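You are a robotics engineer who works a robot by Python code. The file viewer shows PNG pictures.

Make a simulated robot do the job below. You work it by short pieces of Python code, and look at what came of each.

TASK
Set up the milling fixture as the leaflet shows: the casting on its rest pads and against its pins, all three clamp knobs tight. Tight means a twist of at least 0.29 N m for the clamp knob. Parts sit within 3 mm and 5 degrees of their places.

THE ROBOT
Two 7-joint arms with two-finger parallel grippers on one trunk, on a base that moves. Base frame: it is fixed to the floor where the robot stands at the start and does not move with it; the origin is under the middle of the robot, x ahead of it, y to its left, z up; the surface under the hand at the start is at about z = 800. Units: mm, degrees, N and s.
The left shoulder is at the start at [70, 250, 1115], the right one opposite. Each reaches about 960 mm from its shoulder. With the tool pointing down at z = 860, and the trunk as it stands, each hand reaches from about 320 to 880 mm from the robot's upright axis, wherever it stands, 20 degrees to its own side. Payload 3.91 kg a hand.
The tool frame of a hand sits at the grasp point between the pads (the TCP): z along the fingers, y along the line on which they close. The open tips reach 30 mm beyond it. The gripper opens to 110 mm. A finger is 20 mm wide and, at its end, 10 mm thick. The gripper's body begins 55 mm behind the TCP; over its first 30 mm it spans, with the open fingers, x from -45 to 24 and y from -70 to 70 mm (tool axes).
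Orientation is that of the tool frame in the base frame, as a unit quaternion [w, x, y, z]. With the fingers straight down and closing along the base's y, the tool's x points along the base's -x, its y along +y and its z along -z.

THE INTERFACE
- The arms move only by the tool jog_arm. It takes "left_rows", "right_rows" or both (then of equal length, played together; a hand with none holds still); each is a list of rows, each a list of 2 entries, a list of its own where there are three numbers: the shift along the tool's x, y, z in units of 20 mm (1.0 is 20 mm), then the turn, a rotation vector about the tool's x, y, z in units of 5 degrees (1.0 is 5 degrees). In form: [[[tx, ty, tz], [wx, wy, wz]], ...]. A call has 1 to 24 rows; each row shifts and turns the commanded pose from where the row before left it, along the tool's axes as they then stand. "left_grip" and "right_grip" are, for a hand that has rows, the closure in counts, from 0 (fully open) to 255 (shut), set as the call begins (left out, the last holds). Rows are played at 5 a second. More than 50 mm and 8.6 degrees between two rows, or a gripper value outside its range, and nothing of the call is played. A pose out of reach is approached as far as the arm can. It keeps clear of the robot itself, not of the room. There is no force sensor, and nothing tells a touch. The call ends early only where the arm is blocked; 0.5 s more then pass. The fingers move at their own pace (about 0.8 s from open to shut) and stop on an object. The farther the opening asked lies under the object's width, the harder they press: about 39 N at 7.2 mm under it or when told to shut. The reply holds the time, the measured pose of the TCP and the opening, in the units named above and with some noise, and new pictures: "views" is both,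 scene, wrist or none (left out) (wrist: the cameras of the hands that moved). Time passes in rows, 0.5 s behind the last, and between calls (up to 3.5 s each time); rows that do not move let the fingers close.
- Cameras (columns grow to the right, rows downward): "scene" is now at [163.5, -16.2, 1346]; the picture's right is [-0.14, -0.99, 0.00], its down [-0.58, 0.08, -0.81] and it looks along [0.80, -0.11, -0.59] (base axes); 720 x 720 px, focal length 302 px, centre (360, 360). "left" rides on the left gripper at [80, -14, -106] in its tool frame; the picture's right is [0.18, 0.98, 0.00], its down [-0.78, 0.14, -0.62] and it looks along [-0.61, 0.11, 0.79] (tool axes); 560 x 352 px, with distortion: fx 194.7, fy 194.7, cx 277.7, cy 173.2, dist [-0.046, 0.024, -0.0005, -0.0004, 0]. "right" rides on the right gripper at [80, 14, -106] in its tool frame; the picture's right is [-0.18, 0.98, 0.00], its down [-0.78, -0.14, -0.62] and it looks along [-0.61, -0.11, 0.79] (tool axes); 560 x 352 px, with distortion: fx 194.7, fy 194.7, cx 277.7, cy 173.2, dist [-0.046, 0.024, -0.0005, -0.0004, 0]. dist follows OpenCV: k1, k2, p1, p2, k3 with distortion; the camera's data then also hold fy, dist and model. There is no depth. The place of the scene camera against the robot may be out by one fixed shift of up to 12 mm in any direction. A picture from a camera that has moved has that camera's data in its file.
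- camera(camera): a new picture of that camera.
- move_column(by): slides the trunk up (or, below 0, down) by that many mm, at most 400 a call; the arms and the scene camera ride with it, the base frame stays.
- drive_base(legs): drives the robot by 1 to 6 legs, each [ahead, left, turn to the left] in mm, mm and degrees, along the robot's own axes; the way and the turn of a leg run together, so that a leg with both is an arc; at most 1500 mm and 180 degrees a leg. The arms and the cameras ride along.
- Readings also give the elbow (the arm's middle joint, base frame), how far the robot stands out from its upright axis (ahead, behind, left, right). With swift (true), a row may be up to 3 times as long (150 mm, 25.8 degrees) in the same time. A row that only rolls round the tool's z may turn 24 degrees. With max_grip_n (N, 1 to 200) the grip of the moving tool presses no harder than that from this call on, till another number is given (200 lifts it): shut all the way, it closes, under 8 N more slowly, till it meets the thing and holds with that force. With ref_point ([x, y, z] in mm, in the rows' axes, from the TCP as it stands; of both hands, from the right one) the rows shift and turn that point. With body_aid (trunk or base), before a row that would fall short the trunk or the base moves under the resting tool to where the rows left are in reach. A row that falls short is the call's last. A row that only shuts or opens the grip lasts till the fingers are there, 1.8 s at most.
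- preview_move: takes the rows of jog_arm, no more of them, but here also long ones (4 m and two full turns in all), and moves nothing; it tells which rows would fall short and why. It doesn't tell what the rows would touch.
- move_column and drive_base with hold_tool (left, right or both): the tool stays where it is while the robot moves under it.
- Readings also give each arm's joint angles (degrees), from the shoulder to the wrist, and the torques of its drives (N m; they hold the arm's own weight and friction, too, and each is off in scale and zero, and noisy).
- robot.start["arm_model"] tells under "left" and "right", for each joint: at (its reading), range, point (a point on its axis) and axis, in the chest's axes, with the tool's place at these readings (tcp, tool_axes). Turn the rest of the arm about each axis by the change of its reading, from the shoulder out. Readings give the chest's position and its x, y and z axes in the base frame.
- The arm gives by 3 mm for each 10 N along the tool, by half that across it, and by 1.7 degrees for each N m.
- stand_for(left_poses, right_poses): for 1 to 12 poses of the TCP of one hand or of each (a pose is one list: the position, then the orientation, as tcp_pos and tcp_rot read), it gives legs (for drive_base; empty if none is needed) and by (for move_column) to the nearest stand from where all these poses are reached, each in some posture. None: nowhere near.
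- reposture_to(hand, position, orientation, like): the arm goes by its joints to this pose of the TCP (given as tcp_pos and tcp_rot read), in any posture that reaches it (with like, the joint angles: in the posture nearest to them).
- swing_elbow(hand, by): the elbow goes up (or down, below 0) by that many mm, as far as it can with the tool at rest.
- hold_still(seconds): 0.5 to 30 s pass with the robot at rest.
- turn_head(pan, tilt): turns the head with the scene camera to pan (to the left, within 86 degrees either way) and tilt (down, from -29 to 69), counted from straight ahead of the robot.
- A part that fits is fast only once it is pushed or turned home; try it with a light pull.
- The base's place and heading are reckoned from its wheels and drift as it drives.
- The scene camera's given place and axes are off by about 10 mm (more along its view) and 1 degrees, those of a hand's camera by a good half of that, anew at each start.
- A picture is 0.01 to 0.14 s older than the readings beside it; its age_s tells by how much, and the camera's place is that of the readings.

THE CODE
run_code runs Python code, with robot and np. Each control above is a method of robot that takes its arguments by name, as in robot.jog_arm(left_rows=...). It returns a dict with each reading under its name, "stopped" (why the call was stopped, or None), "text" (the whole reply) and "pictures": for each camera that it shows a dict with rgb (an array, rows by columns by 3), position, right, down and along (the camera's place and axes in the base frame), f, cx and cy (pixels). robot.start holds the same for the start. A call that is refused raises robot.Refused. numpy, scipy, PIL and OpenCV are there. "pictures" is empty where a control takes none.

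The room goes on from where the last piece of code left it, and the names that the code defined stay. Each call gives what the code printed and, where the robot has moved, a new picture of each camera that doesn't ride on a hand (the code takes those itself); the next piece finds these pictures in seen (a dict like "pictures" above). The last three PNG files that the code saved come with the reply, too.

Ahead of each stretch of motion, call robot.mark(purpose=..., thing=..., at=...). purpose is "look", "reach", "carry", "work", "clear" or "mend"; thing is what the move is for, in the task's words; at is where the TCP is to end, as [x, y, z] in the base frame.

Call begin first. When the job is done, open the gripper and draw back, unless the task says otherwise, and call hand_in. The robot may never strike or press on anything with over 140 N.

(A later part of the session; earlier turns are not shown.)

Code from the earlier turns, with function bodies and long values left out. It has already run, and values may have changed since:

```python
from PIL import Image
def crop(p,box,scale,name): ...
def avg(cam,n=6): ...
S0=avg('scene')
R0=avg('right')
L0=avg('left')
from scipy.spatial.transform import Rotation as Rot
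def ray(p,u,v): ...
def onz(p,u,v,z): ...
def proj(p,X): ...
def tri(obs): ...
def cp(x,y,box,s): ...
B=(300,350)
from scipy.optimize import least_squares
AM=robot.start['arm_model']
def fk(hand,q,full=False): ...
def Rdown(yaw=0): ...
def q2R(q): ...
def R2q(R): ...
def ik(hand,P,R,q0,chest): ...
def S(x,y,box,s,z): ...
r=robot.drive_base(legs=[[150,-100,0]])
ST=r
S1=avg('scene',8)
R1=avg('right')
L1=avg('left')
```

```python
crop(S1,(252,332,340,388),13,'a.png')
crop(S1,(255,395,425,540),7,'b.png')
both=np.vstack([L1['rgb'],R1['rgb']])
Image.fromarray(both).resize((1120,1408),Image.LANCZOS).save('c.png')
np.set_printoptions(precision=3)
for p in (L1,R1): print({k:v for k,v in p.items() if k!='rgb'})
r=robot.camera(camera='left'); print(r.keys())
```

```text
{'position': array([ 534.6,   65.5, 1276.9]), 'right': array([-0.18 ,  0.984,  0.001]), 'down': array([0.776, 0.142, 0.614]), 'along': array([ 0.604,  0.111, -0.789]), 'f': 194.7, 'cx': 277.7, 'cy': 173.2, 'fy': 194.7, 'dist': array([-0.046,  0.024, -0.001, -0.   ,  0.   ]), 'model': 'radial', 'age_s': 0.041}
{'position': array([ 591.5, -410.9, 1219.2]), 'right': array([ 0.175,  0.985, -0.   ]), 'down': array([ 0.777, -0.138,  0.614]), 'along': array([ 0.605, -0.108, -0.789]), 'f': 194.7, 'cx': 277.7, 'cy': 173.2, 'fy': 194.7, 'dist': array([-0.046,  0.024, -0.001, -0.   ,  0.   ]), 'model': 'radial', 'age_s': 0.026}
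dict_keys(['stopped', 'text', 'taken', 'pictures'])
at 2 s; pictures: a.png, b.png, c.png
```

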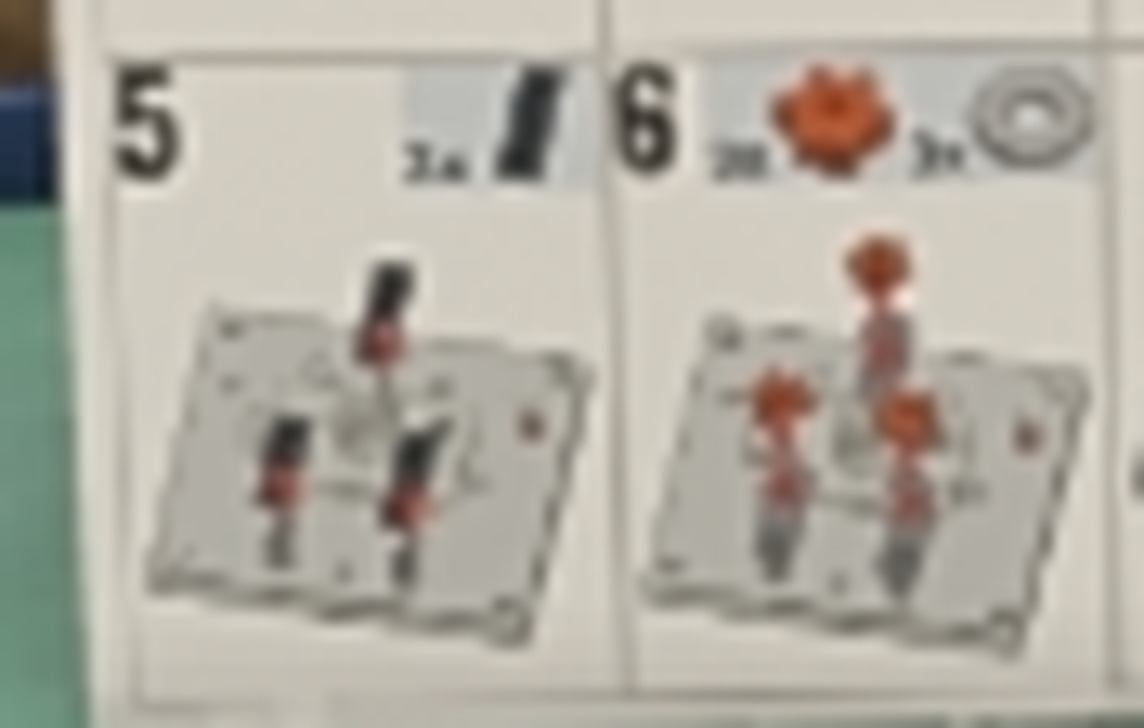

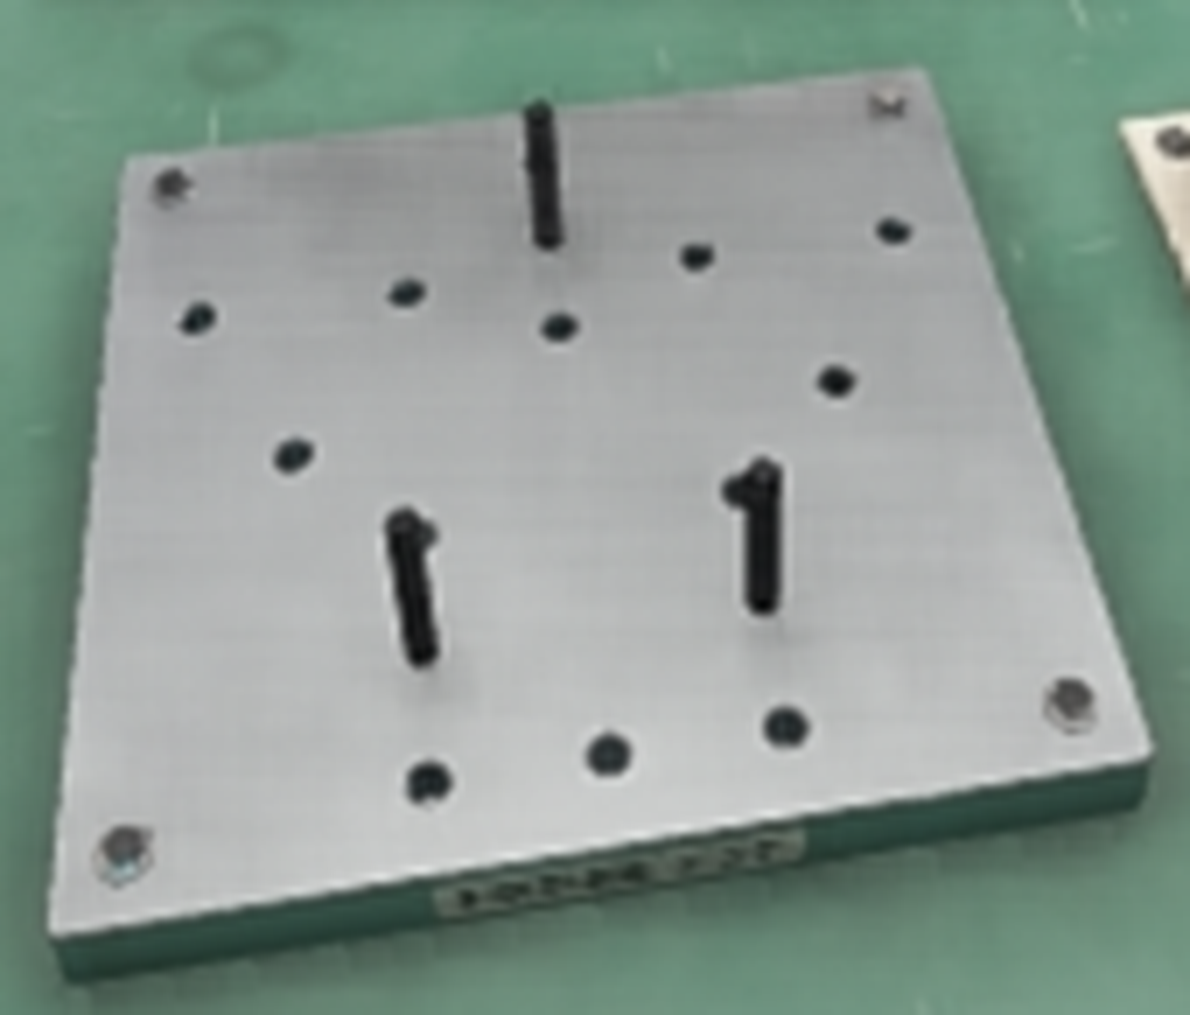

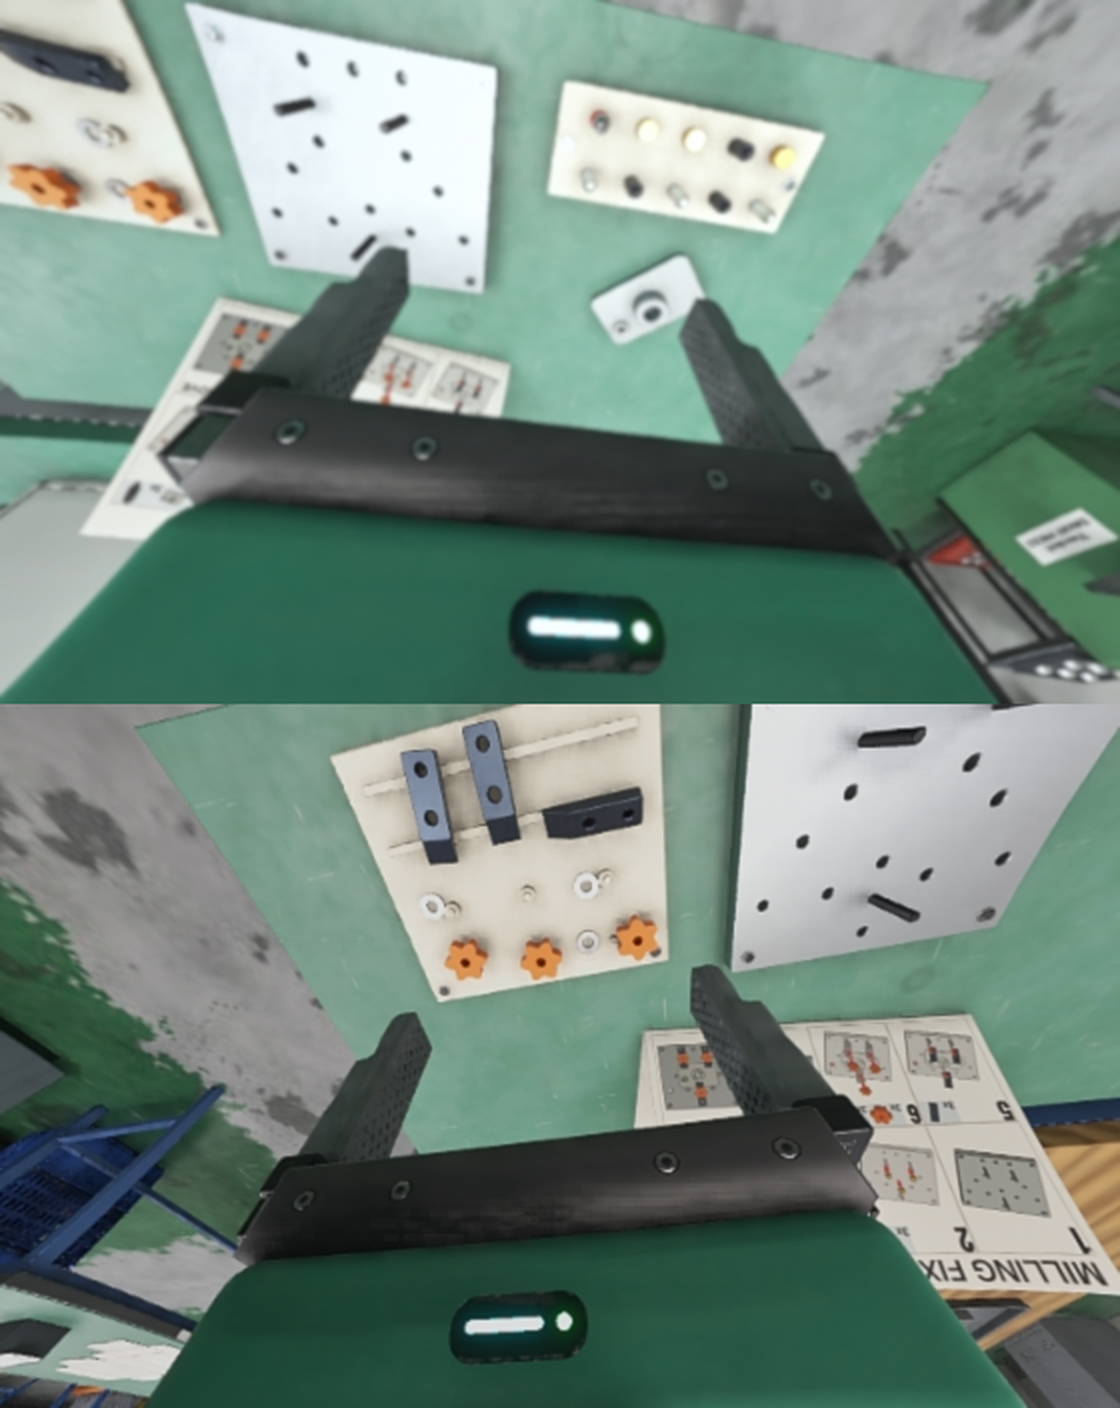

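```python
def avg(cam,n=5):
    ps=[robot.camera(camera=cam)['pictures'][cam] for i in range(n)]
    p=dict(ps[-1]); F=np.mean([q['rgb'].astype(np.float32) for q in ps],0); p['F']=F; p['rgb']=np.clip(F+.5,0,255).astype(np.uint8)
    p['position']=np.mean([q['position'] for q in ps],0)
    M=np.mean([np.stack([q['right'],q['down'],q['along']],1) for q in ps],0)
    U,_,Vt=np.linalg.svd(M); M=U@Vt
    p['right'],p['down'],p['along']=M.T; p['cam']=cam
    p['sd']=np.std([q['position'] for q in ps],0)
    return p
S1=avg('scene',8);R1=avg('right',8);L1=avg('left',8)
print(S1['sd'],R1['sd'],L1['sd'])
S0['cam']='scene';R0['cam']='right';L0['cam']='left'
def blob(p,u,v,rad=5,it=3):
    g=p['rgb'].astype(float).mean(2)
    for _ in range(it):
        x0,y0=int(round(u)),int(round(v)); R=int(rad+2)
        if x0-R<0 or y0-R<0 or x0+R>=g.shape[1] or y0+R>=g.shape[0]: return None
        w=g[y0-R:y0+R+1,x0-R:x0+R+1]; yy,xx=np.mgrid[y0-R:y0+R+1,x0-R:x0+R+1]
        d=np.hypot(xx-u,yy-v); ring=(d>rad)&(d<=rad+2)
        bg=np.median(w[ring]); lo=w[d<=rad].min()
        a=np.clip((bg-w)/(bg-lo)*1.4-0.2,0,1)*(d<=rad)
        u,v=(a*xx).sum()/a.sum(),(a*yy).sum()/a.sum()
    return u,v,np.sqrt(a.sum()/np.pi)
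hs=dict(nL=(429,782),nC=(608,754),nR=(786,727),sL=(293,455),sR=(836,381),pC=(559,327),bLL=(197,318),bL=(406,292),bR=(696,256),bRR=(893,231))
for n,a in hs.items():
    b=blob(S1,*cp(*a,(255,395),7),rad=4.5); print(n,np.array(b),onz(S1,b[0],b[1],838))
hl=dict(nL=(401,77),nC=(352,68),nR=(303,59),pL=(406,156),pR=(319,141),sL=(438,191),sR=(292,168),pC=(370,209),bLL=(463,240),bL=(410,232),bR=(333,221),bRR=(277,212))
for n,a in hl.items():
    b=blob(L1,a[0]/2-.5,a[1]/2-.5,rad=4.5); print(n,np.array(b),onz(L1,b[0],b[1],826))
hr=dict(pL=(971,762),pR=(850,792),sL=(998,798),sR=(802,841),pC=(882,861),bLL=(1002,859),bL=(925,874),bR=(827,893),bRR=(762,905),fC=(862,931))
for n,a in hr.items():
    b=blob(R1,a[0]/2-.5,(a[1]-704)/2-.5,rad=5); print(n,np.array(b),onz(R1,b[0],b[1],826))
```

```text
[0. 0. 0.] [0. 0. 0.] [0. 0. 0.]
nL [315.734 506.254   2.925] [591.631 -78.928 838.   ]
nC [341.493 502.381   2.993] [ 592.324 -123.421  838.   ]
nR [366.783 498.425   2.94 ] [ 593.299 -168.088  838.   ]
sL [296.444 459.66    2.419] [691.435 -43.286 838.   ]
sR [373.995 449.07    2.179] [ 695.083 -199.193  838.   ]
pC [334.468 441.342   2.104] [ 725.891 -120.743  838.   ]
bLL [282.836 440.115   2.132] [744.186 -13.547 838.   ]
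bL [312.724 436.459   2.062] [745.233 -75.862 838.   ]
bR [354.077 431.267   1.973] [ 747.094 -164.726  838.   ]
bRR [382.091 427.618   1.906] [ 748.761 -226.835  838.   ]
nL [199.807  38.62    2.676] [582.798 -78.145 826.   ]
nC [175.644  34.149   2.779] [ 583.642 -123.273  826.   ]
nR [150.841  29.251   2.926] [ 584.243 -168.252  826.   ]
pL [202.571  77.598   2.332] [653.181 -76.101 826.   ]
pR [158.732  70.371   2.494] [ 654.684 -166.929  826.   ]
sL [218.604  95.348   2.232] [684.913 -41.976 826.   ]
sR [145.79   83.747   2.308] [ 687.306 -200.011  826.   ]
pC [184.63  104.244   2.155] [ 718.9  -120.11  826.  ]
bLL [231.334 119.774   2.1  ] [738.225 -11.273 826.   ]
bL [204.683 115.807   2.056] [739.295 -75.008 826.   ]
bR [166.122 110.122   2.053] [ 740.839 -165.235  826.   ]
bRR [138.183 105.95    2.121] [ 741.868 -228.917  826.   ]
pL [485.204  29.017   3.641] [658.763 -78.637 826.   ]
pR [424.875  43.75    3.433] [ 660.728 -167.358  826.   ]
sL [498.347  46.922   3.329] [689.8   -44.995 826.   ]
sR [400.853  68.491   3.134] [ 693.236 -199.979  826.   ]
pC [440.784  78.591   2.856] [ 724.1   -121.782  826.   ]
bLL [500.624  77.034   2.912] [742.095 -15.025 826.   ]
bL [462.514  84.885   2.733] [743.46  -77.047 826.   ]
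bR [413.403  94.372   2.717] [ 745.499 -165.853  826.   ]
bRR [380.947 100.441   2.636] [ 746.984 -228.156  826.   ]
fC [430.494 113.327   2.312] [ 792.213 -120.52   826.   ]
at 2 s; pictures: none, as the robot has not moved
```

```python
a=robot.camera(camera='left')['pictures']['left']['rgb'].astype(float); b=robot.camera(camera='left')['pictures']['left']['rgb'].astype(float); print(np.std(a-b))
def boost(rgb,g=0.6): return (255*(rgb/255.)**g).astype(np.uint8)
def mont(items,name):
    ims=[]
    for p,box,s in items:
        im=Image.fromarray(p['rgb']).crop(box); ims.append(im.resize((int(im.width*s),int(im.height*s)),Image.BICUBIC))
    W=sum(i.width for i in ims);H=max(i.height for i in ims); o=Image.new('RGB',(W,H));x=0
    for i in ims: o.paste(i,(x,0)); x+=i.width
    o.save(name)
mont([(dict(rgb=boost(R1['rgb'])),(160,140,230,230),9),(dict(rgb=boost(R1['rgb'])),(335,120,405,210),9)],'a.png')
mont([(dict(rgb=boost(L1['rgb'])),(145,110,215,200),9),(dict(rgb=boost(L1['rgb'])),(330,140,400,230),9)],'b.png')
for h,p in (('left',L1),('right',R1)):
    P=np.array(ST[h+'_tcp_pos']);R=q2R(ST[h+'_tcp_rot'])
    print(h,R.T@(p['position']-P),R.T@p['right'],R.T@p['down'],R.T@p['along'])
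    for sy in (-1,1):
        print(sy,[proj(p,P+R@np.array([x,sy*y,30]))[0].round(1) for x in (10,-10) for y in (55,65)])
print(ST['left_tcp_rot'],ST['left_tcp_pos'])
```

```text
1.726758737282131
left [  81.243  -13.722 -107.566] [0.178 0.984 0.001] [-0.775  0.141 -0.615] [-0.606  0.108  0.788]
-1 [array([207.9, 126.9]), array([194.5, 124.8]), array([208.8, 149.2]), array([196.4, 147.3])]
1 [array([344.8, 149.2]), array([356.1, 151.1]), array([336.1, 168.4]), array([346.7, 170.1])]
right [  79.141   15.13  -106.57 ] [-0.179  0.984  0.002] [-0.776 -0.14  -0.614] [-0.604 -0.112  0.789]
-1 [array([208.4, 148.1]), array([197., 150.]), array([217.3, 167.6]), array([206.7, 169.2])]
1 [array([346.8, 125.5]), array([360.4, 123.4]), array([346. , 148.2]), array([358.5, 146.4])]
[-0.001, -0.001, 1.0, 0.001] [615.6, 79.6, 1169.2]
at 2 s; pictures: a.png, b.png
```

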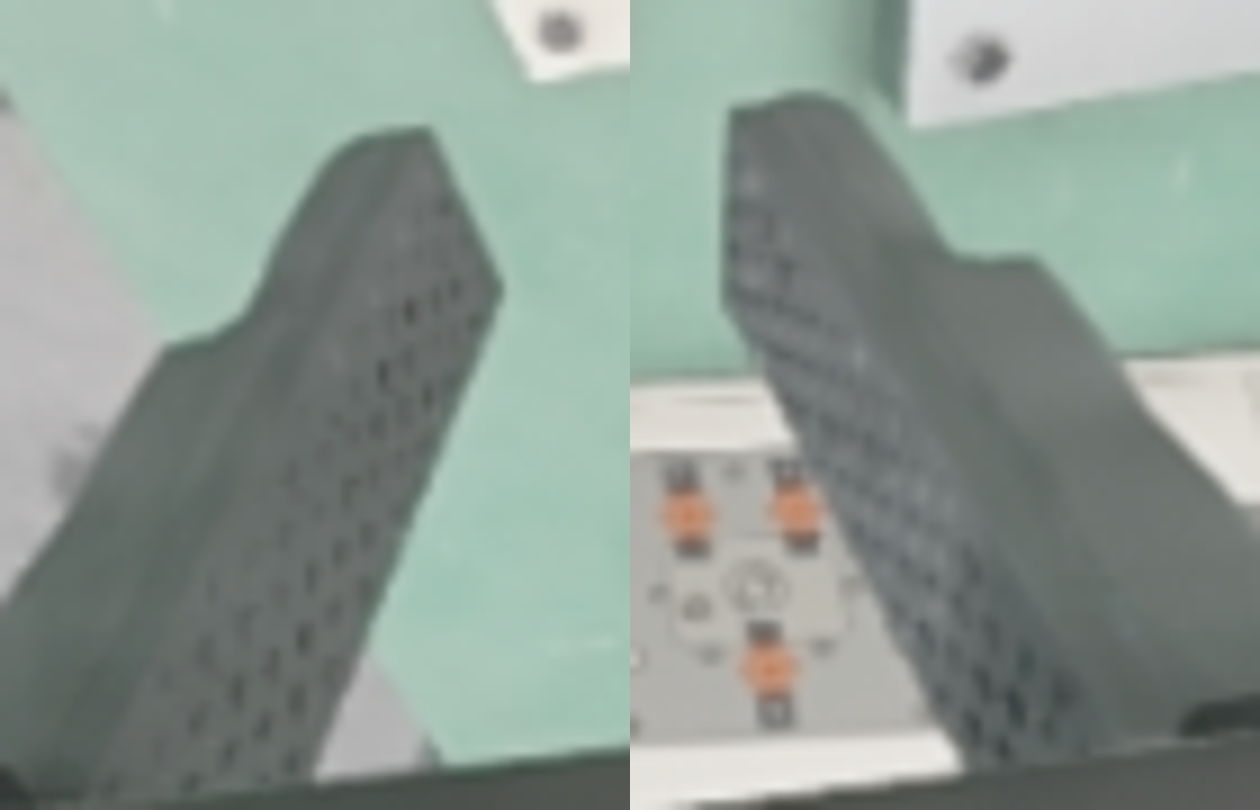

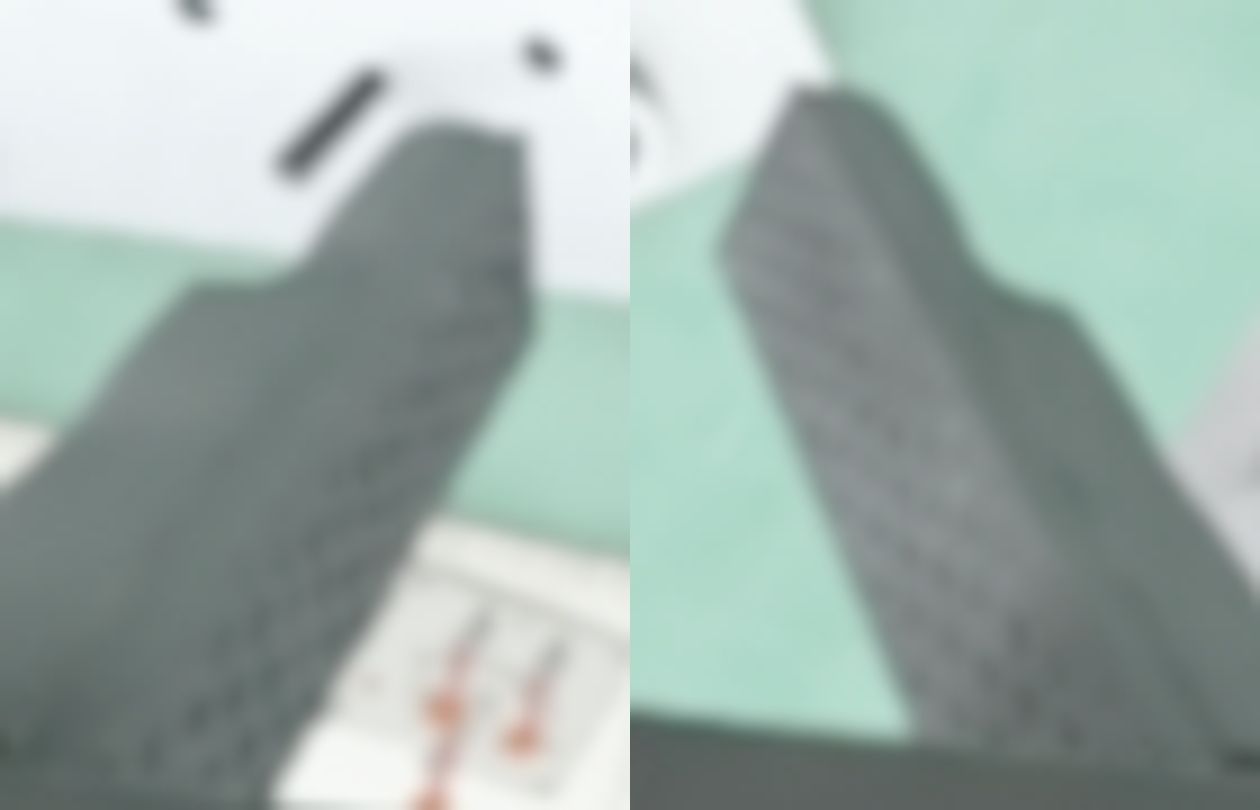

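```python
for i in range(4):
    r=robot.hold_still(seconds=0.5)
    pl=robot.camera(camera='left')['pictures']['left']; pr=robot.camera(camera='right')['pictures']['right'];ps=robot.camera(camera='scene')['pictures']['scene']
    print(r['t'],r['left_tcp_pos'],r['left_tcp_rot'],pl['position'],np.array(pl['along']).round(4).tolist(),r['right_tcp_pos'],pr['position'],ps['position'],r['chest position'])
    print('   ',r['left_joint torques'],r['right_joint torques'],r['robot x, y, heading'],r['left_opening'])
ST=r
```

```text
2.6 [616.1, 79.6, 1169.0] [-0.001, -0.001, 1.0, 0.001] [ 535.1   65.4 1276.7] [0.6036, 0.1113, -0.7894] [671.1, -425.6, 1112.3] [ 591.9 -411.  1218.9] [ 310.9 -116.3 1346. ] [152.4, -101.6, 1114.7]
    [29.65, -0.7, 7.02, -2.38, 0.06, 0.01, 0.08] [17.67, -2.41, 8.0, -1.63, -0.18, -0.22, -0.15] [144.0, -102.4, 0.4] 110.2
3.1 [616.1, 79.6, 1169.0] [-0.001, -0.001, 1.0, 0.001] [ 535.    65.4 1276.7] [0.6037, 0.1113, -0.7894] [671.1, -425.6, 1112.2] [ 591.9 -411.  1218.9] [ 310.9 -116.3 1346. ] [152.4, -101.6, 1114.7]
    [29.58, -0.95, 7.04, -2.45, 0.08, 0.0, 0.06] [17.76, -2.54, 7.34, -2.02, -0.19, -0.22, -0.12] [144.0, -102.4, 0.4] 110.2
3.6 [616.1, 79.6, 1169.0] [-0.001, -0.001, 1.0, 0.001] [ 535.1   65.4 1276.7] [0.6037, 0.1113, -0.7893] [671.1, -425.6, 1112.2] [ 591.9 -411.  1218.9] [ 310.9 -116.3 1346. ] [152.4, -101.6, 1114.7]
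    [29.63, -0.87, 6.87, -2.65, 0.03, -0.01, 0.08] [17.51, -2.52, 8.06, -1.78, -0.21, -0.17, -0.18] [144.0, -102.4, 0.4] 110.2
4.1 [616.1, 79.6, 1169.0] [-0.001, -0.001, 1.0, 0.001] [ 535.1   65.4 1276.7] [0.6037, 0.1113, -0.7893] [671.1, -425.6, 1112.2] [ 591.9 -411.  1218.9] [ 311.  -116.3 1346. ] [152.4, -101.7, 1114.7]
    [29.71, -0.92, 6.87, -2.66, 0.05, 0.03, 0.08] [17.41, -2.67, 8.11, -2.19, -0.21, -0.16, -0.19] [144.0, -102.4, 0.4] 110.2
at 4 s; pictures: scene
```

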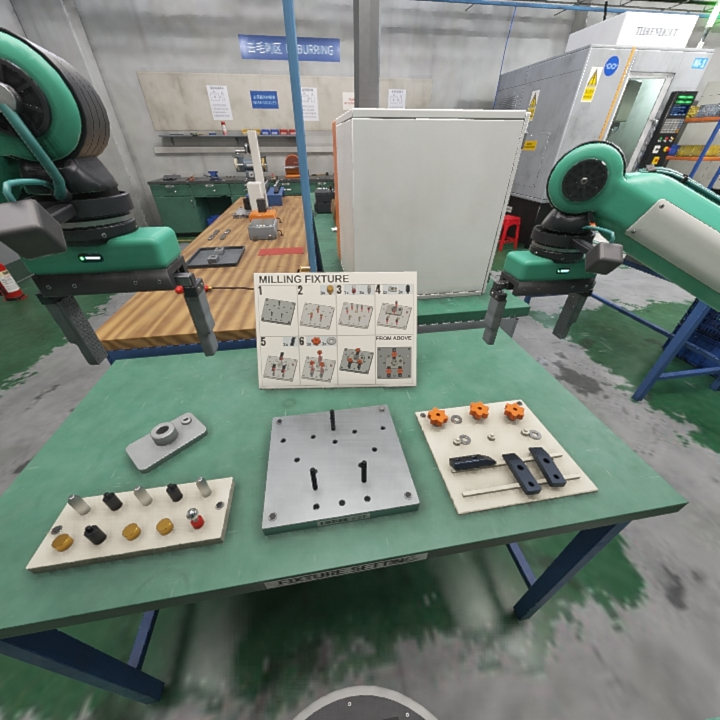

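```python
S1=avg('scene',6);R1=avg('right',6);L1=avg('left',6)
def camR(p): return np.stack([p['right'],p['down'],p['along']],1)
# nominal mounts
def nomR(h):
    s=1 if h=='left' else -1
    M=np.array([[s*0.1785,0.984,0.0],[-0.7755,s*0.1405,-0.615],[-0.605,s*0.110,0.7885]]).T
    U,_,Vt=np.linalg.svd(M); return U@Vt
NOM={h:(np.array([80,-14 if h=='left' else 14,-106.3]),nomR(h)) for h in ('left','right')}
def mk(p,pos,Rc):
    q=dict(p); q['position']=pos; q['right'],q['down'],q['along']=Rc.T; return q
def rv(v): return Rot.from_rotvec(np.radians(v)).as_matrix()
PN=['px','py','pz','pyaw','xn','yn','xp','ys','xpC','xb','yb','ybb','xf','w']
P0=dict(px=688,py=-121,pz=826,pyaw=1.0,xn=-102,yn=45,xp=-32,ys=79,xpC=32,xb=54,yb=45,ybb=108,xf=102,w=9.4)
def holes_local(P):
    return dict(nL=(P['xn'],P['yn']),nC=(P['xn'],0),nR=(P['xn'],-P['yn']),pL=(P['xp'],P['yn']),pR=(P['xp'],-P['yn']),sL=(0,P['ys']),sR=(0,-P['ys']),pC=(P['xpC'],0),bL=(P['xb'],P['yb']),bR=(P['xb'],-P['yb']),bLL=(P['xb'],P['ybb']),bRR=(P['xb'],-P['ybb']),fC=(P['xf'],0))
def pl2w(P,x,y,z=0):
    c,s=np.cos(np.radians(P['pyaw'])),np.sin(np.radians(P['pyaw']))
    return np.array([P['px']+c*x-s*y,P['py']+s*x+c*y,P['pz']+z])
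def holes(P): return {k:pl2w(P,*v) for k,v in holes_local(P).items()}
VIEWS={}  # name -> dict(p, obs{name:(u,v,sig)}, old)
FING=[] # (cam, opening, sx, sy, u, v)
FREE={} # name -> initial xyz
def addview(name,p,obs,old=False,tcp=None): VIEWS[name]=dict(p=p,obs=obs,old=old,tcp=tcp)
def bl(p,d,f,rad): 
    o={}
    for n,a in d.items():
        b=blob(p,*f(a),rad=rad)
        if b: o[n]=(b[0],b[1],0.15)
    return o
addview('S1',S1,bl(S1,hs,lambda a:cp(*a,(255,395),7),4.5))
addview('L1',L1,bl(L1,hl,lambda a:(a[0]/2-.5,a[1]/2-.5),4.5),tcp=ST['left_tcp_pos'])
addview('R1',R1,bl(R1,hr,lambda a:(a[0]/2-.5,(a[1]-704)/2-.5),5.5),tcp=ST['right_tcp_pos'])
addview('S0',S0,bl(S0,dict(nL=(426,593),nC=(568,574),nR=(708,555),sL=(283,377),pC=(488,290),bLL=(186,284),bL=(357,265),bR=(595,240),bRR=(760,220)),lambda a:cp(*a,(300,350),7),4),old=True)
addview('R0',R0,bl(R0,dict(nR=(399,308),nC=(560,278),nL=(726,246),pL=(679,478),sL=(769,549),bLL=(823,674),bL=(633,704),bRR=(193,775)),lambda a:cp(*a,(305,55),7),4.5),old=True,tcp=robot.start['right_tcp_pos'])
addview('L0',L0,bl(L0,dict(nR=(239,197),nC=(280,203),nL=(321,209),pL=(332,265),pR=(258,254),sR=(238,273),bRR=(228,305),bR=(276,311)),lambda a:(a[0]/2-.5,a[1]/2-.5),4),old=True,tcp=robot.start['left_tcp_pos'])
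FING+= [('right',110,1,-1,*cp(431,127,(160,140),9)),('right',110,-1,-1,*cp(504,289,(160,140),9)),('right',110,1,1,*cp(99,107,(335,120),9)),('right',110,-1,1,*cp(92,302,(335,120),9))]
FING+= [('left',110.2,1,-1,*cp(526,134,(145,110),9)),('left',110.2,-1,-1,*cp(535,338,(145,110),9)),('left',110.2,1,1,*cp(793-630,84,(330,140),9)),('left',110.2,-1,1,*cp(716-630,250,(330,140),9))]
CAL=dict(P=dict(P0),M={c:np.zeros(6) for c in ('scene','left','right')},odo=np.zeros(3),V={},F={})
def corr(p,M=None,dv=None,odo=None):
    """picture with the calibrated pose"""
    M=CAL['M'][p['cam']] if M is None else M
    Rc=camR(p); pos=np.array(p['position'],float)
    if dv is not None:
        pos=pos+dv[:3]; Rc=rv(dv[3:])@Rc
    pos=pos+Rc@M[:3]; Rc=Rc@rv(M[3:])
    if odo is not None:
        Rz=rv([0,0,odo[2]]); pos=Rz@pos+np.r_[odo[:2],0]; Rc=Rz@Rc
    return mk(p,pos,Rc)
def toolcam(h,M=None):
    M=CAL['M'][h] if M is None else M
    t,Rn=NOM[h]; return mk(L1 if h=='left' else R1,t+Rn@M[:3],Rn@rv(M[3:]))
def BA(verbose=True):
    vn=list(VIEWS); fn=list(FREE); cams=['scene','left','right']
    x0=np.r_[[CAL['P'][k] for k in PN],*[CAL['M'][c] for c in cams],CAL['odo'],*[CAL['V'].get(v,np.zeros(6)) for v in vn],*[CAL['F'].get(k,FREE[k]) for k in fn]]
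    def un(x):
        i=len(PN); P=dict(zip(PN,x[:i])); M={c:x[i+6*j:i+6*j+6] for j,c in enumerate(cams)}; i+=18
        odo=x[i:i+3]; i+=3; V={v:x[i+6*j:i+6*j+6] for j,v in enumerate(vn)}; i+=6*len(vn)
        F={k:x[i+3*j:i+3*j+3] for j,k in enumerate(fn)}
        return P,M,odo,V,F
    def f(x,rep=False):
        P,M,odo,V,F=un(x); H=holes(P); H.update(F); res=[]
        for v in vn:
            w=VIEWS[v]; q=corr(w['p'],M[w['p']['cam']],V[v],odo if w['old'] else None)
            ks=list(w['obs']); o=np.array([w['obs'][k] for k in ks])
            e=proj(q,np.array([H[k] for k in ks]))-o[:,:2]
            if rep: print(v,len(ks),'rms %.2f'%np.sqrt((e**2).mean()),'max',ks[np.abs(e).max(1).argmax()],np.abs(e).max().round(2),V[v].round(2))
            res.append((e/o[:,2:3]).ravel())
            res.append(V[v]/np.array([.7,.7,.7,.12,.12,.12]))
            if w['tcp'] is not None:
                t,Rn=NOM[w['p']['cam']]; Rt=rv(V[v][3:])@camR(w['p'])@Rn.T
                res.append((w['p']['position']+V[v][:3]-Rt@t-np.array(w['tcp']))/.7)
        tc={h:toolcam(h,M[h]) for h in ('left','right')}
        for h,op,sx,sy,u,v in FING:
            e=proj(tc[h],np.array([sx*P['w'],sy*op/2,30]))[0]-[u,v]; res.append(e/.35)
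            if rep: print(h,op,sx,sy,e.round(2),end='; ')
        res.append(M['scene']/[7,7,9,.7,.7,.7])
        for h in ('left','right'): res.append(M[h]/[3.5,3.5,5,.5,.5,.5])
        res.append(odo/[4,4,.4]); res.append([(P['w']-9.5)/.7])
        return np.concatenate(res)
    r=least_squares(f,x0,loss='soft_l1',f_scale=2,x_scale='jac')
    CAL['P'],CAL['M'],CAL['odo'],CAL['V'],CAL['F']=un(r.x)
    sd=np.sqrt(np.diag(np.linalg.pinv(r.jac.T@r.jac)))
    if verbose:
        f(r.x,True); print()
        print({k:(round(float(v),2),round(float(s),2)) for (k,v),s in zip(CAL['P'].items(),sd)})
        print(CAL['M'],CAL['odo']); print(sd[len(PN):len(PN)+18])
        for k in fn: print(k,CAL['F'][k].round(1),end='; ')
def cv(name):
    w=VIEWS[name]; return corr(w['p'],None,CAL['V'][name],CAL['odo'] if w['old'] else None)
np.set_printoptions(precision=2)
BA()
```

```text
S1 10 rms 0.06 max nC 0.15 [ 0.15 -0.01 -0.18 -0.01 -0.01 -0.01]
L1 12 rms 0.08 max pL 0.16 [ 0.31  0.08 -0.85  0.01  0.07  0.  ]
R1 10 rms 0.06 max pR 0.13 [-0.15 -0.48 -0.03  0.03  0.   -0.11]
S0 9 rms 0.06 max bR 0.13 [-0.2   0.04  0.1   0.01  0.01  0.01]
R0 8 rms 0.06 max nC 0.11 [-0.3   0.18  0.13  0.   -0.01  0.03]
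L0 8 rms 0.05 max sR 0.09 [ 0.24  0.53 -0.15 -0.01 -0.07  0.07]
right 110 1 -1 [-0.13  0.07]; right 110 -1 -1 [0.23 0.14]; right 110 1 1 [-0.03  0.17]; right 110 -1 1 [-0.04 -0.57]; left 110.2 1 -1 [-0.06  0.04]; left 110.2 -1 -1 [ 0.09 -0.19]; left 110.2 1 1 [ 0.15 -0.2 ]; left 110.2 -1 1 [-0.19  0.45]; 
{'px': (689.66, 1.31), 'py': (-117.47, 0.67), 'pz': (823.83, 1.75), 'pyaw': (1.26, 0.12), 'xn': (-101.51, 0.37), 'yn': (44.83, 0.12), 'xp': (-31.75, 0.19), 'ys': (78.34, 0.2), 'xpC': (32.88, 0.24), 'xb': (53.43, 0.24), 'yb': (44.75, 0.15), 'ybb': (107.7, 0.28), 'xf': (101.55, 0.5), 'w': (9.41, 0.12)}
{'scene': array([-2.37, 13.48,  0.24,  0.07, -0.09, -0.03]), 'left': array([ 0.41, -0.25,  6.92, -0.09,  0.13, -0.18]), 'right': array([ 0.71, -3.71,  0.18, -0.09,  0.43,  0.06])} [ 1.77 -0.14 -0.07]
[1.67 2.45 1.16 0.19 0.15 0.14 0.48 0.51 0.38 0.18 0.15 0.11 0.5  0.47 0.41 0.16 0.16 0.11]
at 4 s; pictures: none, as the robot has not moved
```

```python
crop(S1,(20,470,130,580),10,'a.png')
crop(S1,(120,465,240,555),10,'b.png')
crop(L1,(265,30,420,180),7,'c.png')
```

```text
at 4 s; pictures: a.png, b.png, c.png
```

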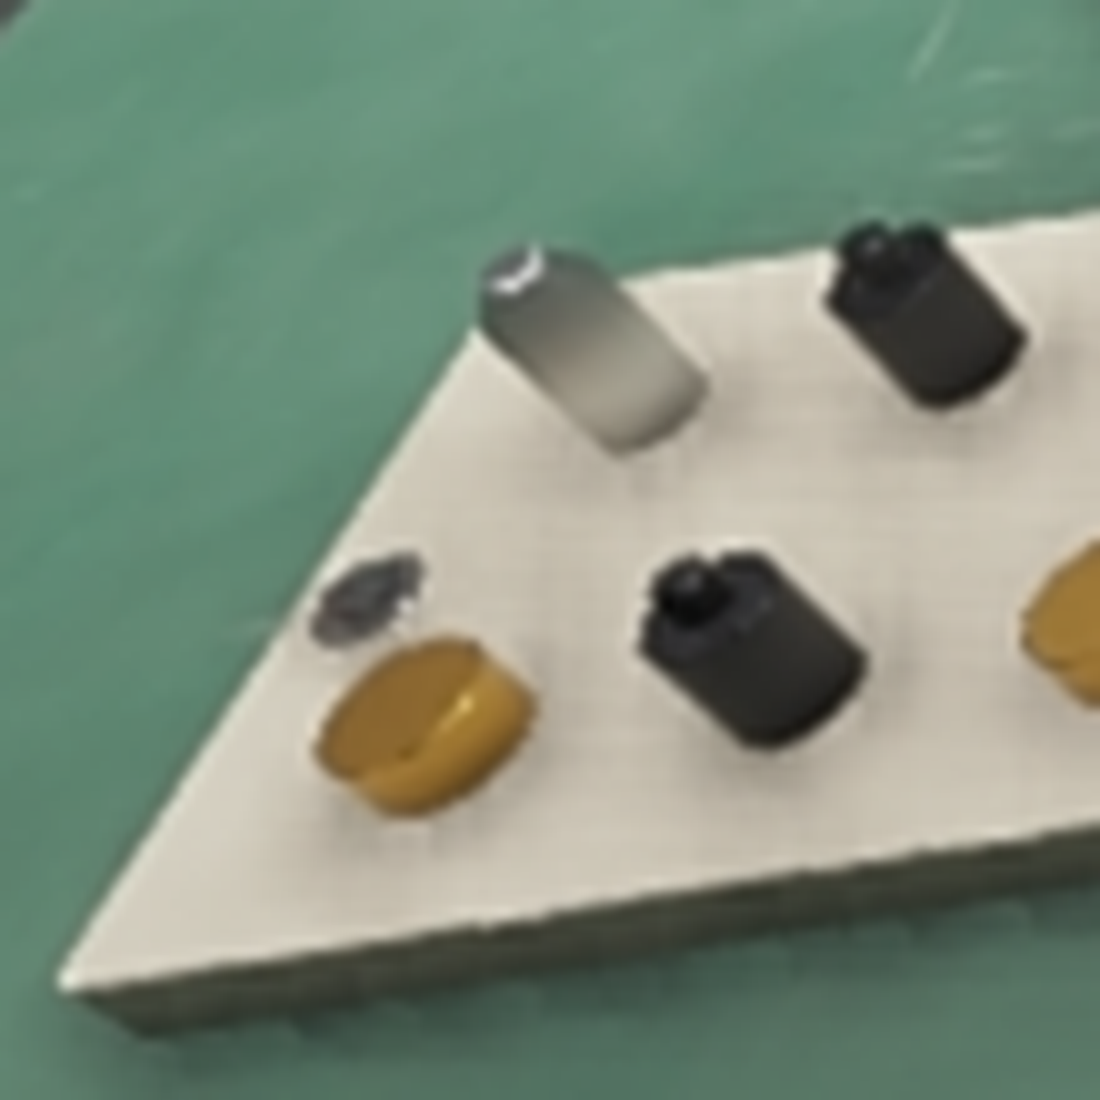

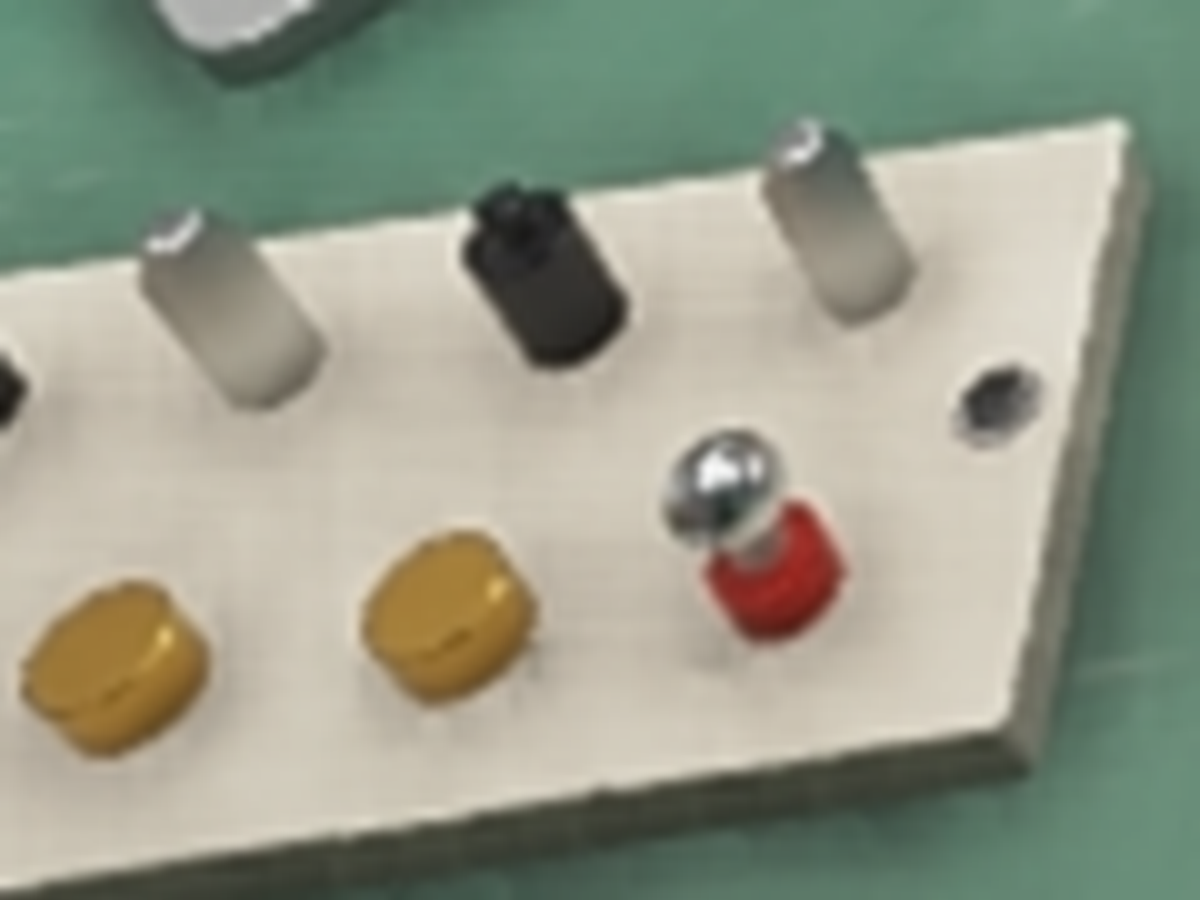

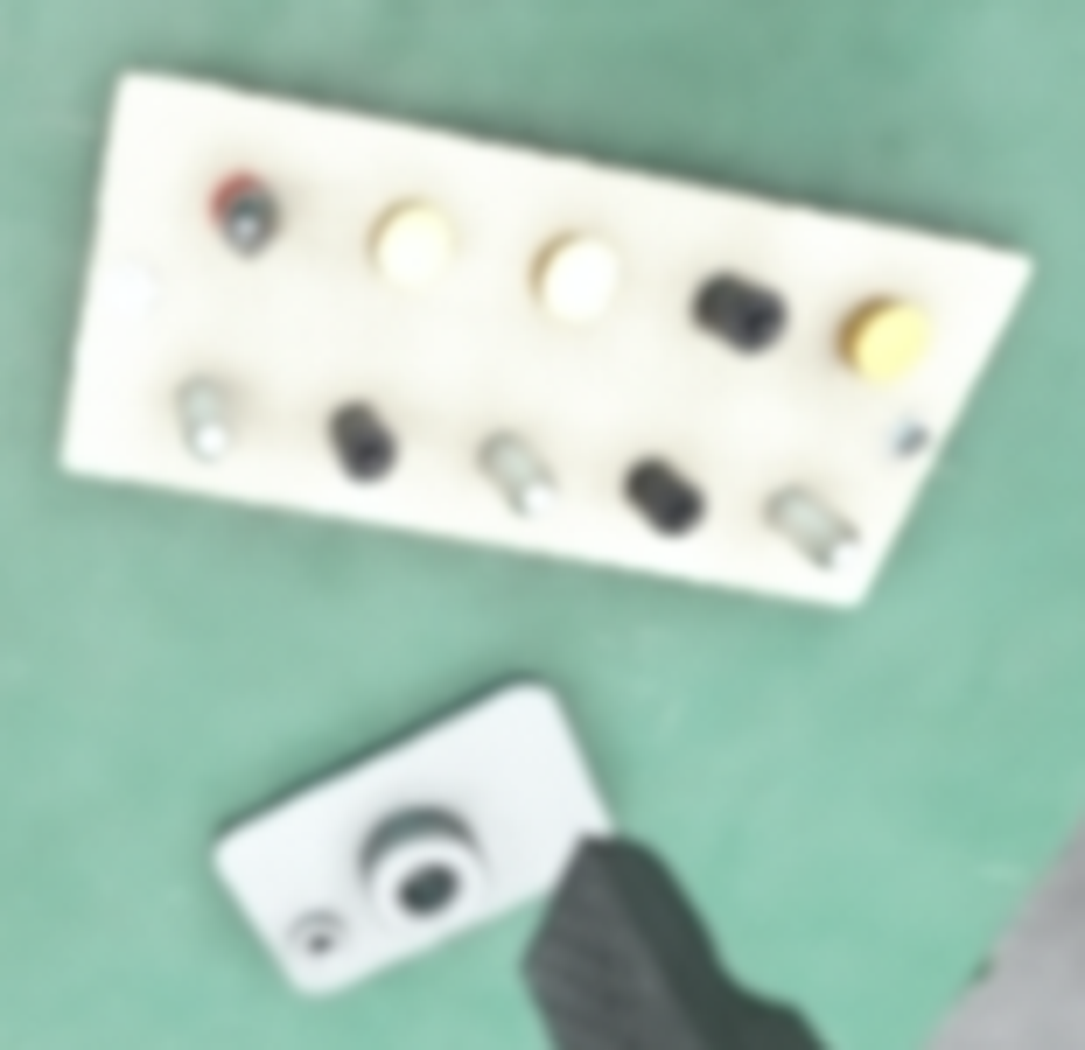

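```python
from scipy.ndimage import map_coordinates, gaussian_filter
from scipy.spatial import ConvexHull
from PIL import ImageDraw
TH=np.linspace(0,2*np.pi,48,endpoint=False)
def circ(c,r,z=0,R=None):
    L=np.stack([r*np.cos(TH),r*np.sin(TH),np.full_like(TH,z)],1)
    return np.array(c)+(L if R is None else L@R.T)
def rev(c,prof,R=None): return np.vstack([circ(c,r,z,R) for r,z in prof])
def hull(p,X):
    uv=proj(p,X); return uv[ConvexHull(uv).vertices]
def show(p,box,s,polys=(),pts=(),name=None,g=1.0):
    box=[int(b) for b in box]
    im=Image.fromarray(boost(p['rgb'],g)).crop(box); im=im.resize((int(im.width*s),int(im.height*s)),Image.BICUBIC); d=ImageDraw.Draw(im)
    T=lambda uv:[tuple((np.array(a)+.5-box[:2])*s) for a in uv]
    for P in polys: t=T(P); d.line(t+[t[0]],fill=(255,0,255),width=1)
    for a in T(pts): d.line([(a[0]-5,a[1]),(a[0]+5,a[1])],fill=(255,0,0)); d.line([(a[0],a[1]-5),(a[0],a[1]+5)],fill=(255,0,0))
    if name: im.save(name)
    return im
def hcat(ims,name):
    W=sum(i.width for i in ims);H=max(i.height for i in ims); o=Image.new('RGB',(W,H));x=0
    for i in ims: o.paste(i,(x,0)); x+=i.width
    o.save(name)
def samp(poly,step=1.0):
    P=np.vstack([poly,poly[:1]]); d=np.diff(P,axis=0); L=np.hypot(*d.T); s=np.r_[0,np.cumsum(L)]
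    t=np.arange(0,s[-1],step); i=np.searchsorted(s,t,side='right')-1
    q=P[i]+d[i]*((t-s[i])/L[i])[:,None]; n=np.stack([d[i,1],-d[i,0]],1)/L[i][:,None]
    return q,n
def edges(p,poly,rng=2.0,thr=6,step=1.0):
    q,n=samp(poly,step); t=np.arange(-rng-.5,rng+.51,.125)
    X=q[:,None,:]+t[None,:,None]*n[:,None,:]
    F=p['rgb'].astype(float)
    if 'sp' not in p:
        from scipy.ndimage import spline_filter
        p['sp']=[spline_filter(gaussian_filter(F[...,c],0.5)) for c in range(3)]
    V=np.stack([map_coordinates(p['sp'][c],[X[...,1],X[...,0]],order=3,prefilter=False,mode='nearest') for c in range(3)],-1)
    G=np.linalg.norm(V[:,8:]-V[:,:-8],axis=-1); tt=t[4:-4]
    k=G.argmax(1); g=G.max(1); ok=(g>thr)&(k>0)&(k<len(tt)-1)
    ok&=(q[:,0]>3)&(q[:,1]>3)&(q[:,0]<F.shape[1]-4)&(q[:,1]<F.shape[0]-4)
    return (q+tt[k][:,None]*n)[ok],g[ok]
def sdist(poly,E):
    P=np.vstack([poly,poly[:1]]); d=np.diff(P,axis=0); n=np.stack([d[:,1],-d[:,0]],1)/np.hypot(*d.T)[:,None]
    return ((E[:,None,:]-P[None,:-1,:])*n[None]).sum(-1).max(1)
def fit(model,x0,sig,rngs=(2.5,1.5,1.2),thr=10,sc=.25):
    """model(x)-> list of (picture, 3D points, mask fn or None): convex outlines"""
    x0=np.array(x0,float); x=x0.copy(); sig=np.array(sig,float)
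    for rng in rngs:
        Es=[]
        for p,X,m in model(x):
            E,g=edges(p,hull(p,X),rng,thr)
            if m is not None and len(E): k=m(E); E=E[k]
            Es.append(E)
        def f(x): return np.concatenate([sdist(hull(p,X),E)/sc/2 for (p,X,m),E in zip(model(x),Es) if len(E)]+[(x-x0)/sig])
        r=least_squares(f,x,loss='cauchy',f_scale=.7,diff_step=None,x_scale=np.minimum(sig,1)); x=r.x
    return x,np.sqrt(np.diag(np.linalg.pinv(r.jac.T@r.jac))),np.median(np.abs(r.fun))*sc*2,sum(len(E) for E in Es)
s1,l1,r1,s0,l0,r0=[cv(k) for k in ('S1','L1','R1','S0','L0','R0')]
print(tri([(s1,*cp(55,990,(20,470),10)),(l1,*cp(1038,260,(265,30),7))]))
print(tri([(s1,*cp(1003,730,(120,465),10)),(l1,*cp(120,68,(265,30),7)),(r0,*cp(375,150,(450,35),7))]))
print(tri([(s1,*cp(1130,118,(120,465),10)),(l1,*cp(58,470,(265,30),7)),(r0,*cp(172,570,(450,35),7))]))
print('bottom',tri([(s1,*cp(1032,775,(120,465),10)),(r0,*cp(308,148,(450,35),7))]))
def rect(c,yaw,a,b,z=0):
    R=rv([0,0,yaw]); return np.array(c)+np.array([[a,b,z],[-a,b,z],[-a,-b,z],[a,-b,z]])@R.T
x,*e=fit(lambda x:[(p,rect(x[:3],x[3],x[4],x[5]),None) for p in (s1,l1,s0,l0)],[612,222,819,1.2,57,136],[9,9,9,3,9,9]); print(x,e); TR=x
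hcat([show(s1,(20,470,240,580),4,[hull(s1,rect(x[:3],*x[3:]))]),show(l1,(265,30,420,130),4,[hull(l1,rect(x[:3],*x[3:]))])],'a.png')
for n,a in dict(pad1=(400,710),heel1=(700,600),pin1=(515,270),heel2=(880,245)).items(): print(n,onz(s1,*cp(*a,(20,470),10),x[2]+dict(pad=12,hee=35,pin=38)[n[:3]]))
```

```text
(array([555.09, 359.13, 817.  ]), [np.float64(0.0), np.float64(0.0)])
(array([560.08,  79.37, 818.73]), [np.float64(0.6), np.float64(0.6), np.float64(0.2)])
(array([670.23,  80.84, 820.03]), [np.float64(0.5), np.float64(0.6), np.float64(0.1)])
bottom (array([560.96,  80.15, 800.67]), [np.float64(0.4), np.float64(0.4)])
[612.16 223.37 818.79   1.26  55.26 136.28] [array([0.1 , 0.21, 0.17, 0.03, 0.05, 0.19]), np.float64(0.17309589265688707), 1273]
pad1 [583.51 321.93 830.79]
heel1 [581.75 266.98 853.79]
pin1 [641.83 325.84 856.79]
heel2 [640.31 270.4  853.79]
at 4 s; pictures: a.png
```

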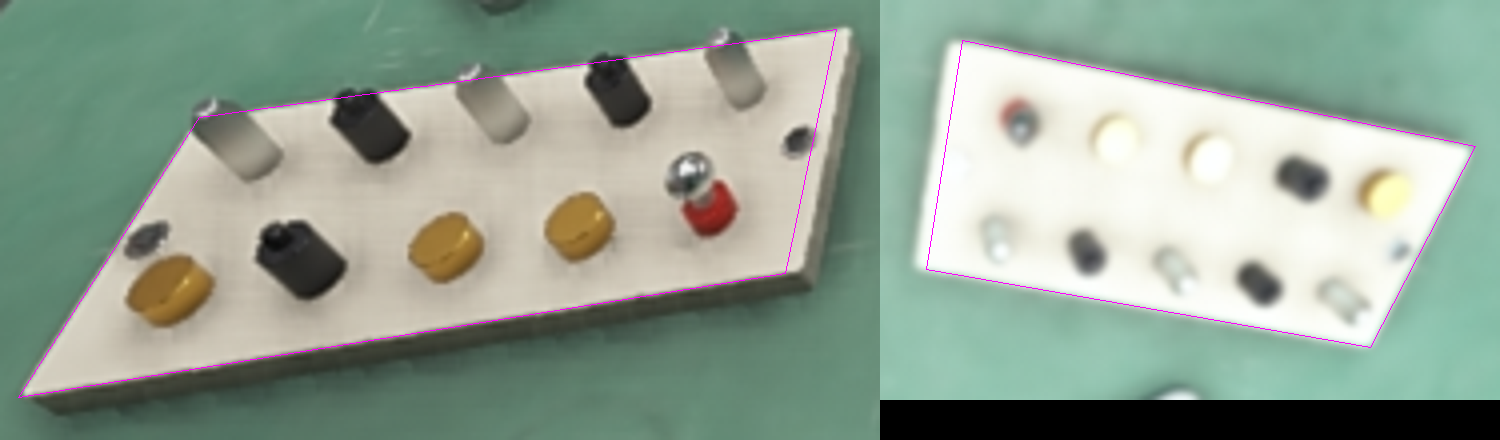

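```python
x,*e=fit(lambda x:[(p,rect(x[:3],x[3],x[4],x[5]),None) for p in (s1,l1,s0,l0)],[612,220,819,1.2,55,140],[9,9,9,3,9,9]); print(x,e); TR=x
# slots: (row,col): row -1 near, +1 far; col 2 = leftmost
SL=dict(pad1=(-1,2),heel1=(-1,1),pad2=(-1,0),pad3=(-1,-1),ball=(-1,-2),pin1=(1,2),heel2=(1,1),pin2=(1,0),heel3=(1,-1),pin3=(1,-2))
def slot(g,k): 
    a,b=SL[k]; return np.array(g[:3])+rv([0,0,g[3]])@np.array([a*g[4],b*g[5],0])
def profs(d): return dict(pad=[(d[0],0),(d[0],d[1]-1),(d[0]-1,d[1])],hee=[(d[2],0),(d[2],d[3])],pin=[(d[4],0),(d[4],d[5]-d[6]),(d[7],d[5])],bal=[(d[8],0),(d[8],d[9])])
def model(x):
    g=x[:6];pr=profs(x[6:]); o=[]
    for k in SL:
        for p in (s1,l1,s0,l0):
            if k[:3]=='pad' and p is l1: continue
            o.append((p,rev(slot(g,k),pr[k[:3]]),None))
    return o
x,*e=fit(model,[612,220,TR[2],1.26,27.5,50, 11,12,9,28,8,40,6,4,8,12],[5,5,.3,.2,3,2, 2,4,2,6,2,6,3,2,2,4],rngs=(2.5,2,1.5,1.2)); print(x,e); G=x[:6]; D=x[6:]
pr=profs(D)
show(s1,(40,470,230,560),7,[hull(s1,rev(slot(G,k),pr[k[:3]])) for k in SL],name='a.png')
show(l1,(280,45,410,120),9,[hull(l1,rev(slot(G,k),pr[k[:3]])) for k in SL],name='b.png')
show(r0,(490,50,560,115),12,[hull(r0,rev(slot(G,k),pr[k[:3]])) for k in SL],name='c.png')
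print('ball',tri([(s1,*cp(722,488,(120,465),10)),(l1,*cp(247,222,(265,30),7)),(r0,*cp(665,245,(450,35),7))]))
for k in SL: print(k,slot(G,k))
```

```text
[612.12 219.77 819.02   1.25  55.24 139.71] [array([0.09, 0.11, 0.17, 0.03, 0.05, 0.09]), np.float64(0.17473942761462524), 1483]
[611.69 219.76 820.43   1.31  27.39  49.74  10.15  15.83   8.14  29.1    7.84  37.6    3.72   3.34   8.31  12.77] [array([0.12, 0.11, 0.23, 0.05, 0.05, 0.04, 0.07, 0.26, 0.07, 0.33, 0.06, 2.66, 2.69, 2.7 , 0.13, 0.62]), np.float64(0.1727646982482819), 1456]
ball (array([586.18, 118.89, 854.23]), [np.float64(0.5), np.float64(0.7), np.float64(0.3)])
pad1 [582.03 318.59 820.43]
heel1 [583.17 268.86 820.43]
pad2 [584.31 219.13 820.43]
pad3 [585.45 169.4  820.43]
ball [586.59 119.67 820.43]
pin1 [636.8  319.85 820.43]
heel2 [637.94 270.12 820.43]
pin2 [639.08 220.39 820.43]
heel3 [640.22 170.66 820.43]
pin3 [641.36 120.93 820.43]
at 4 s; pictures: a.png, b.png, c.png
```

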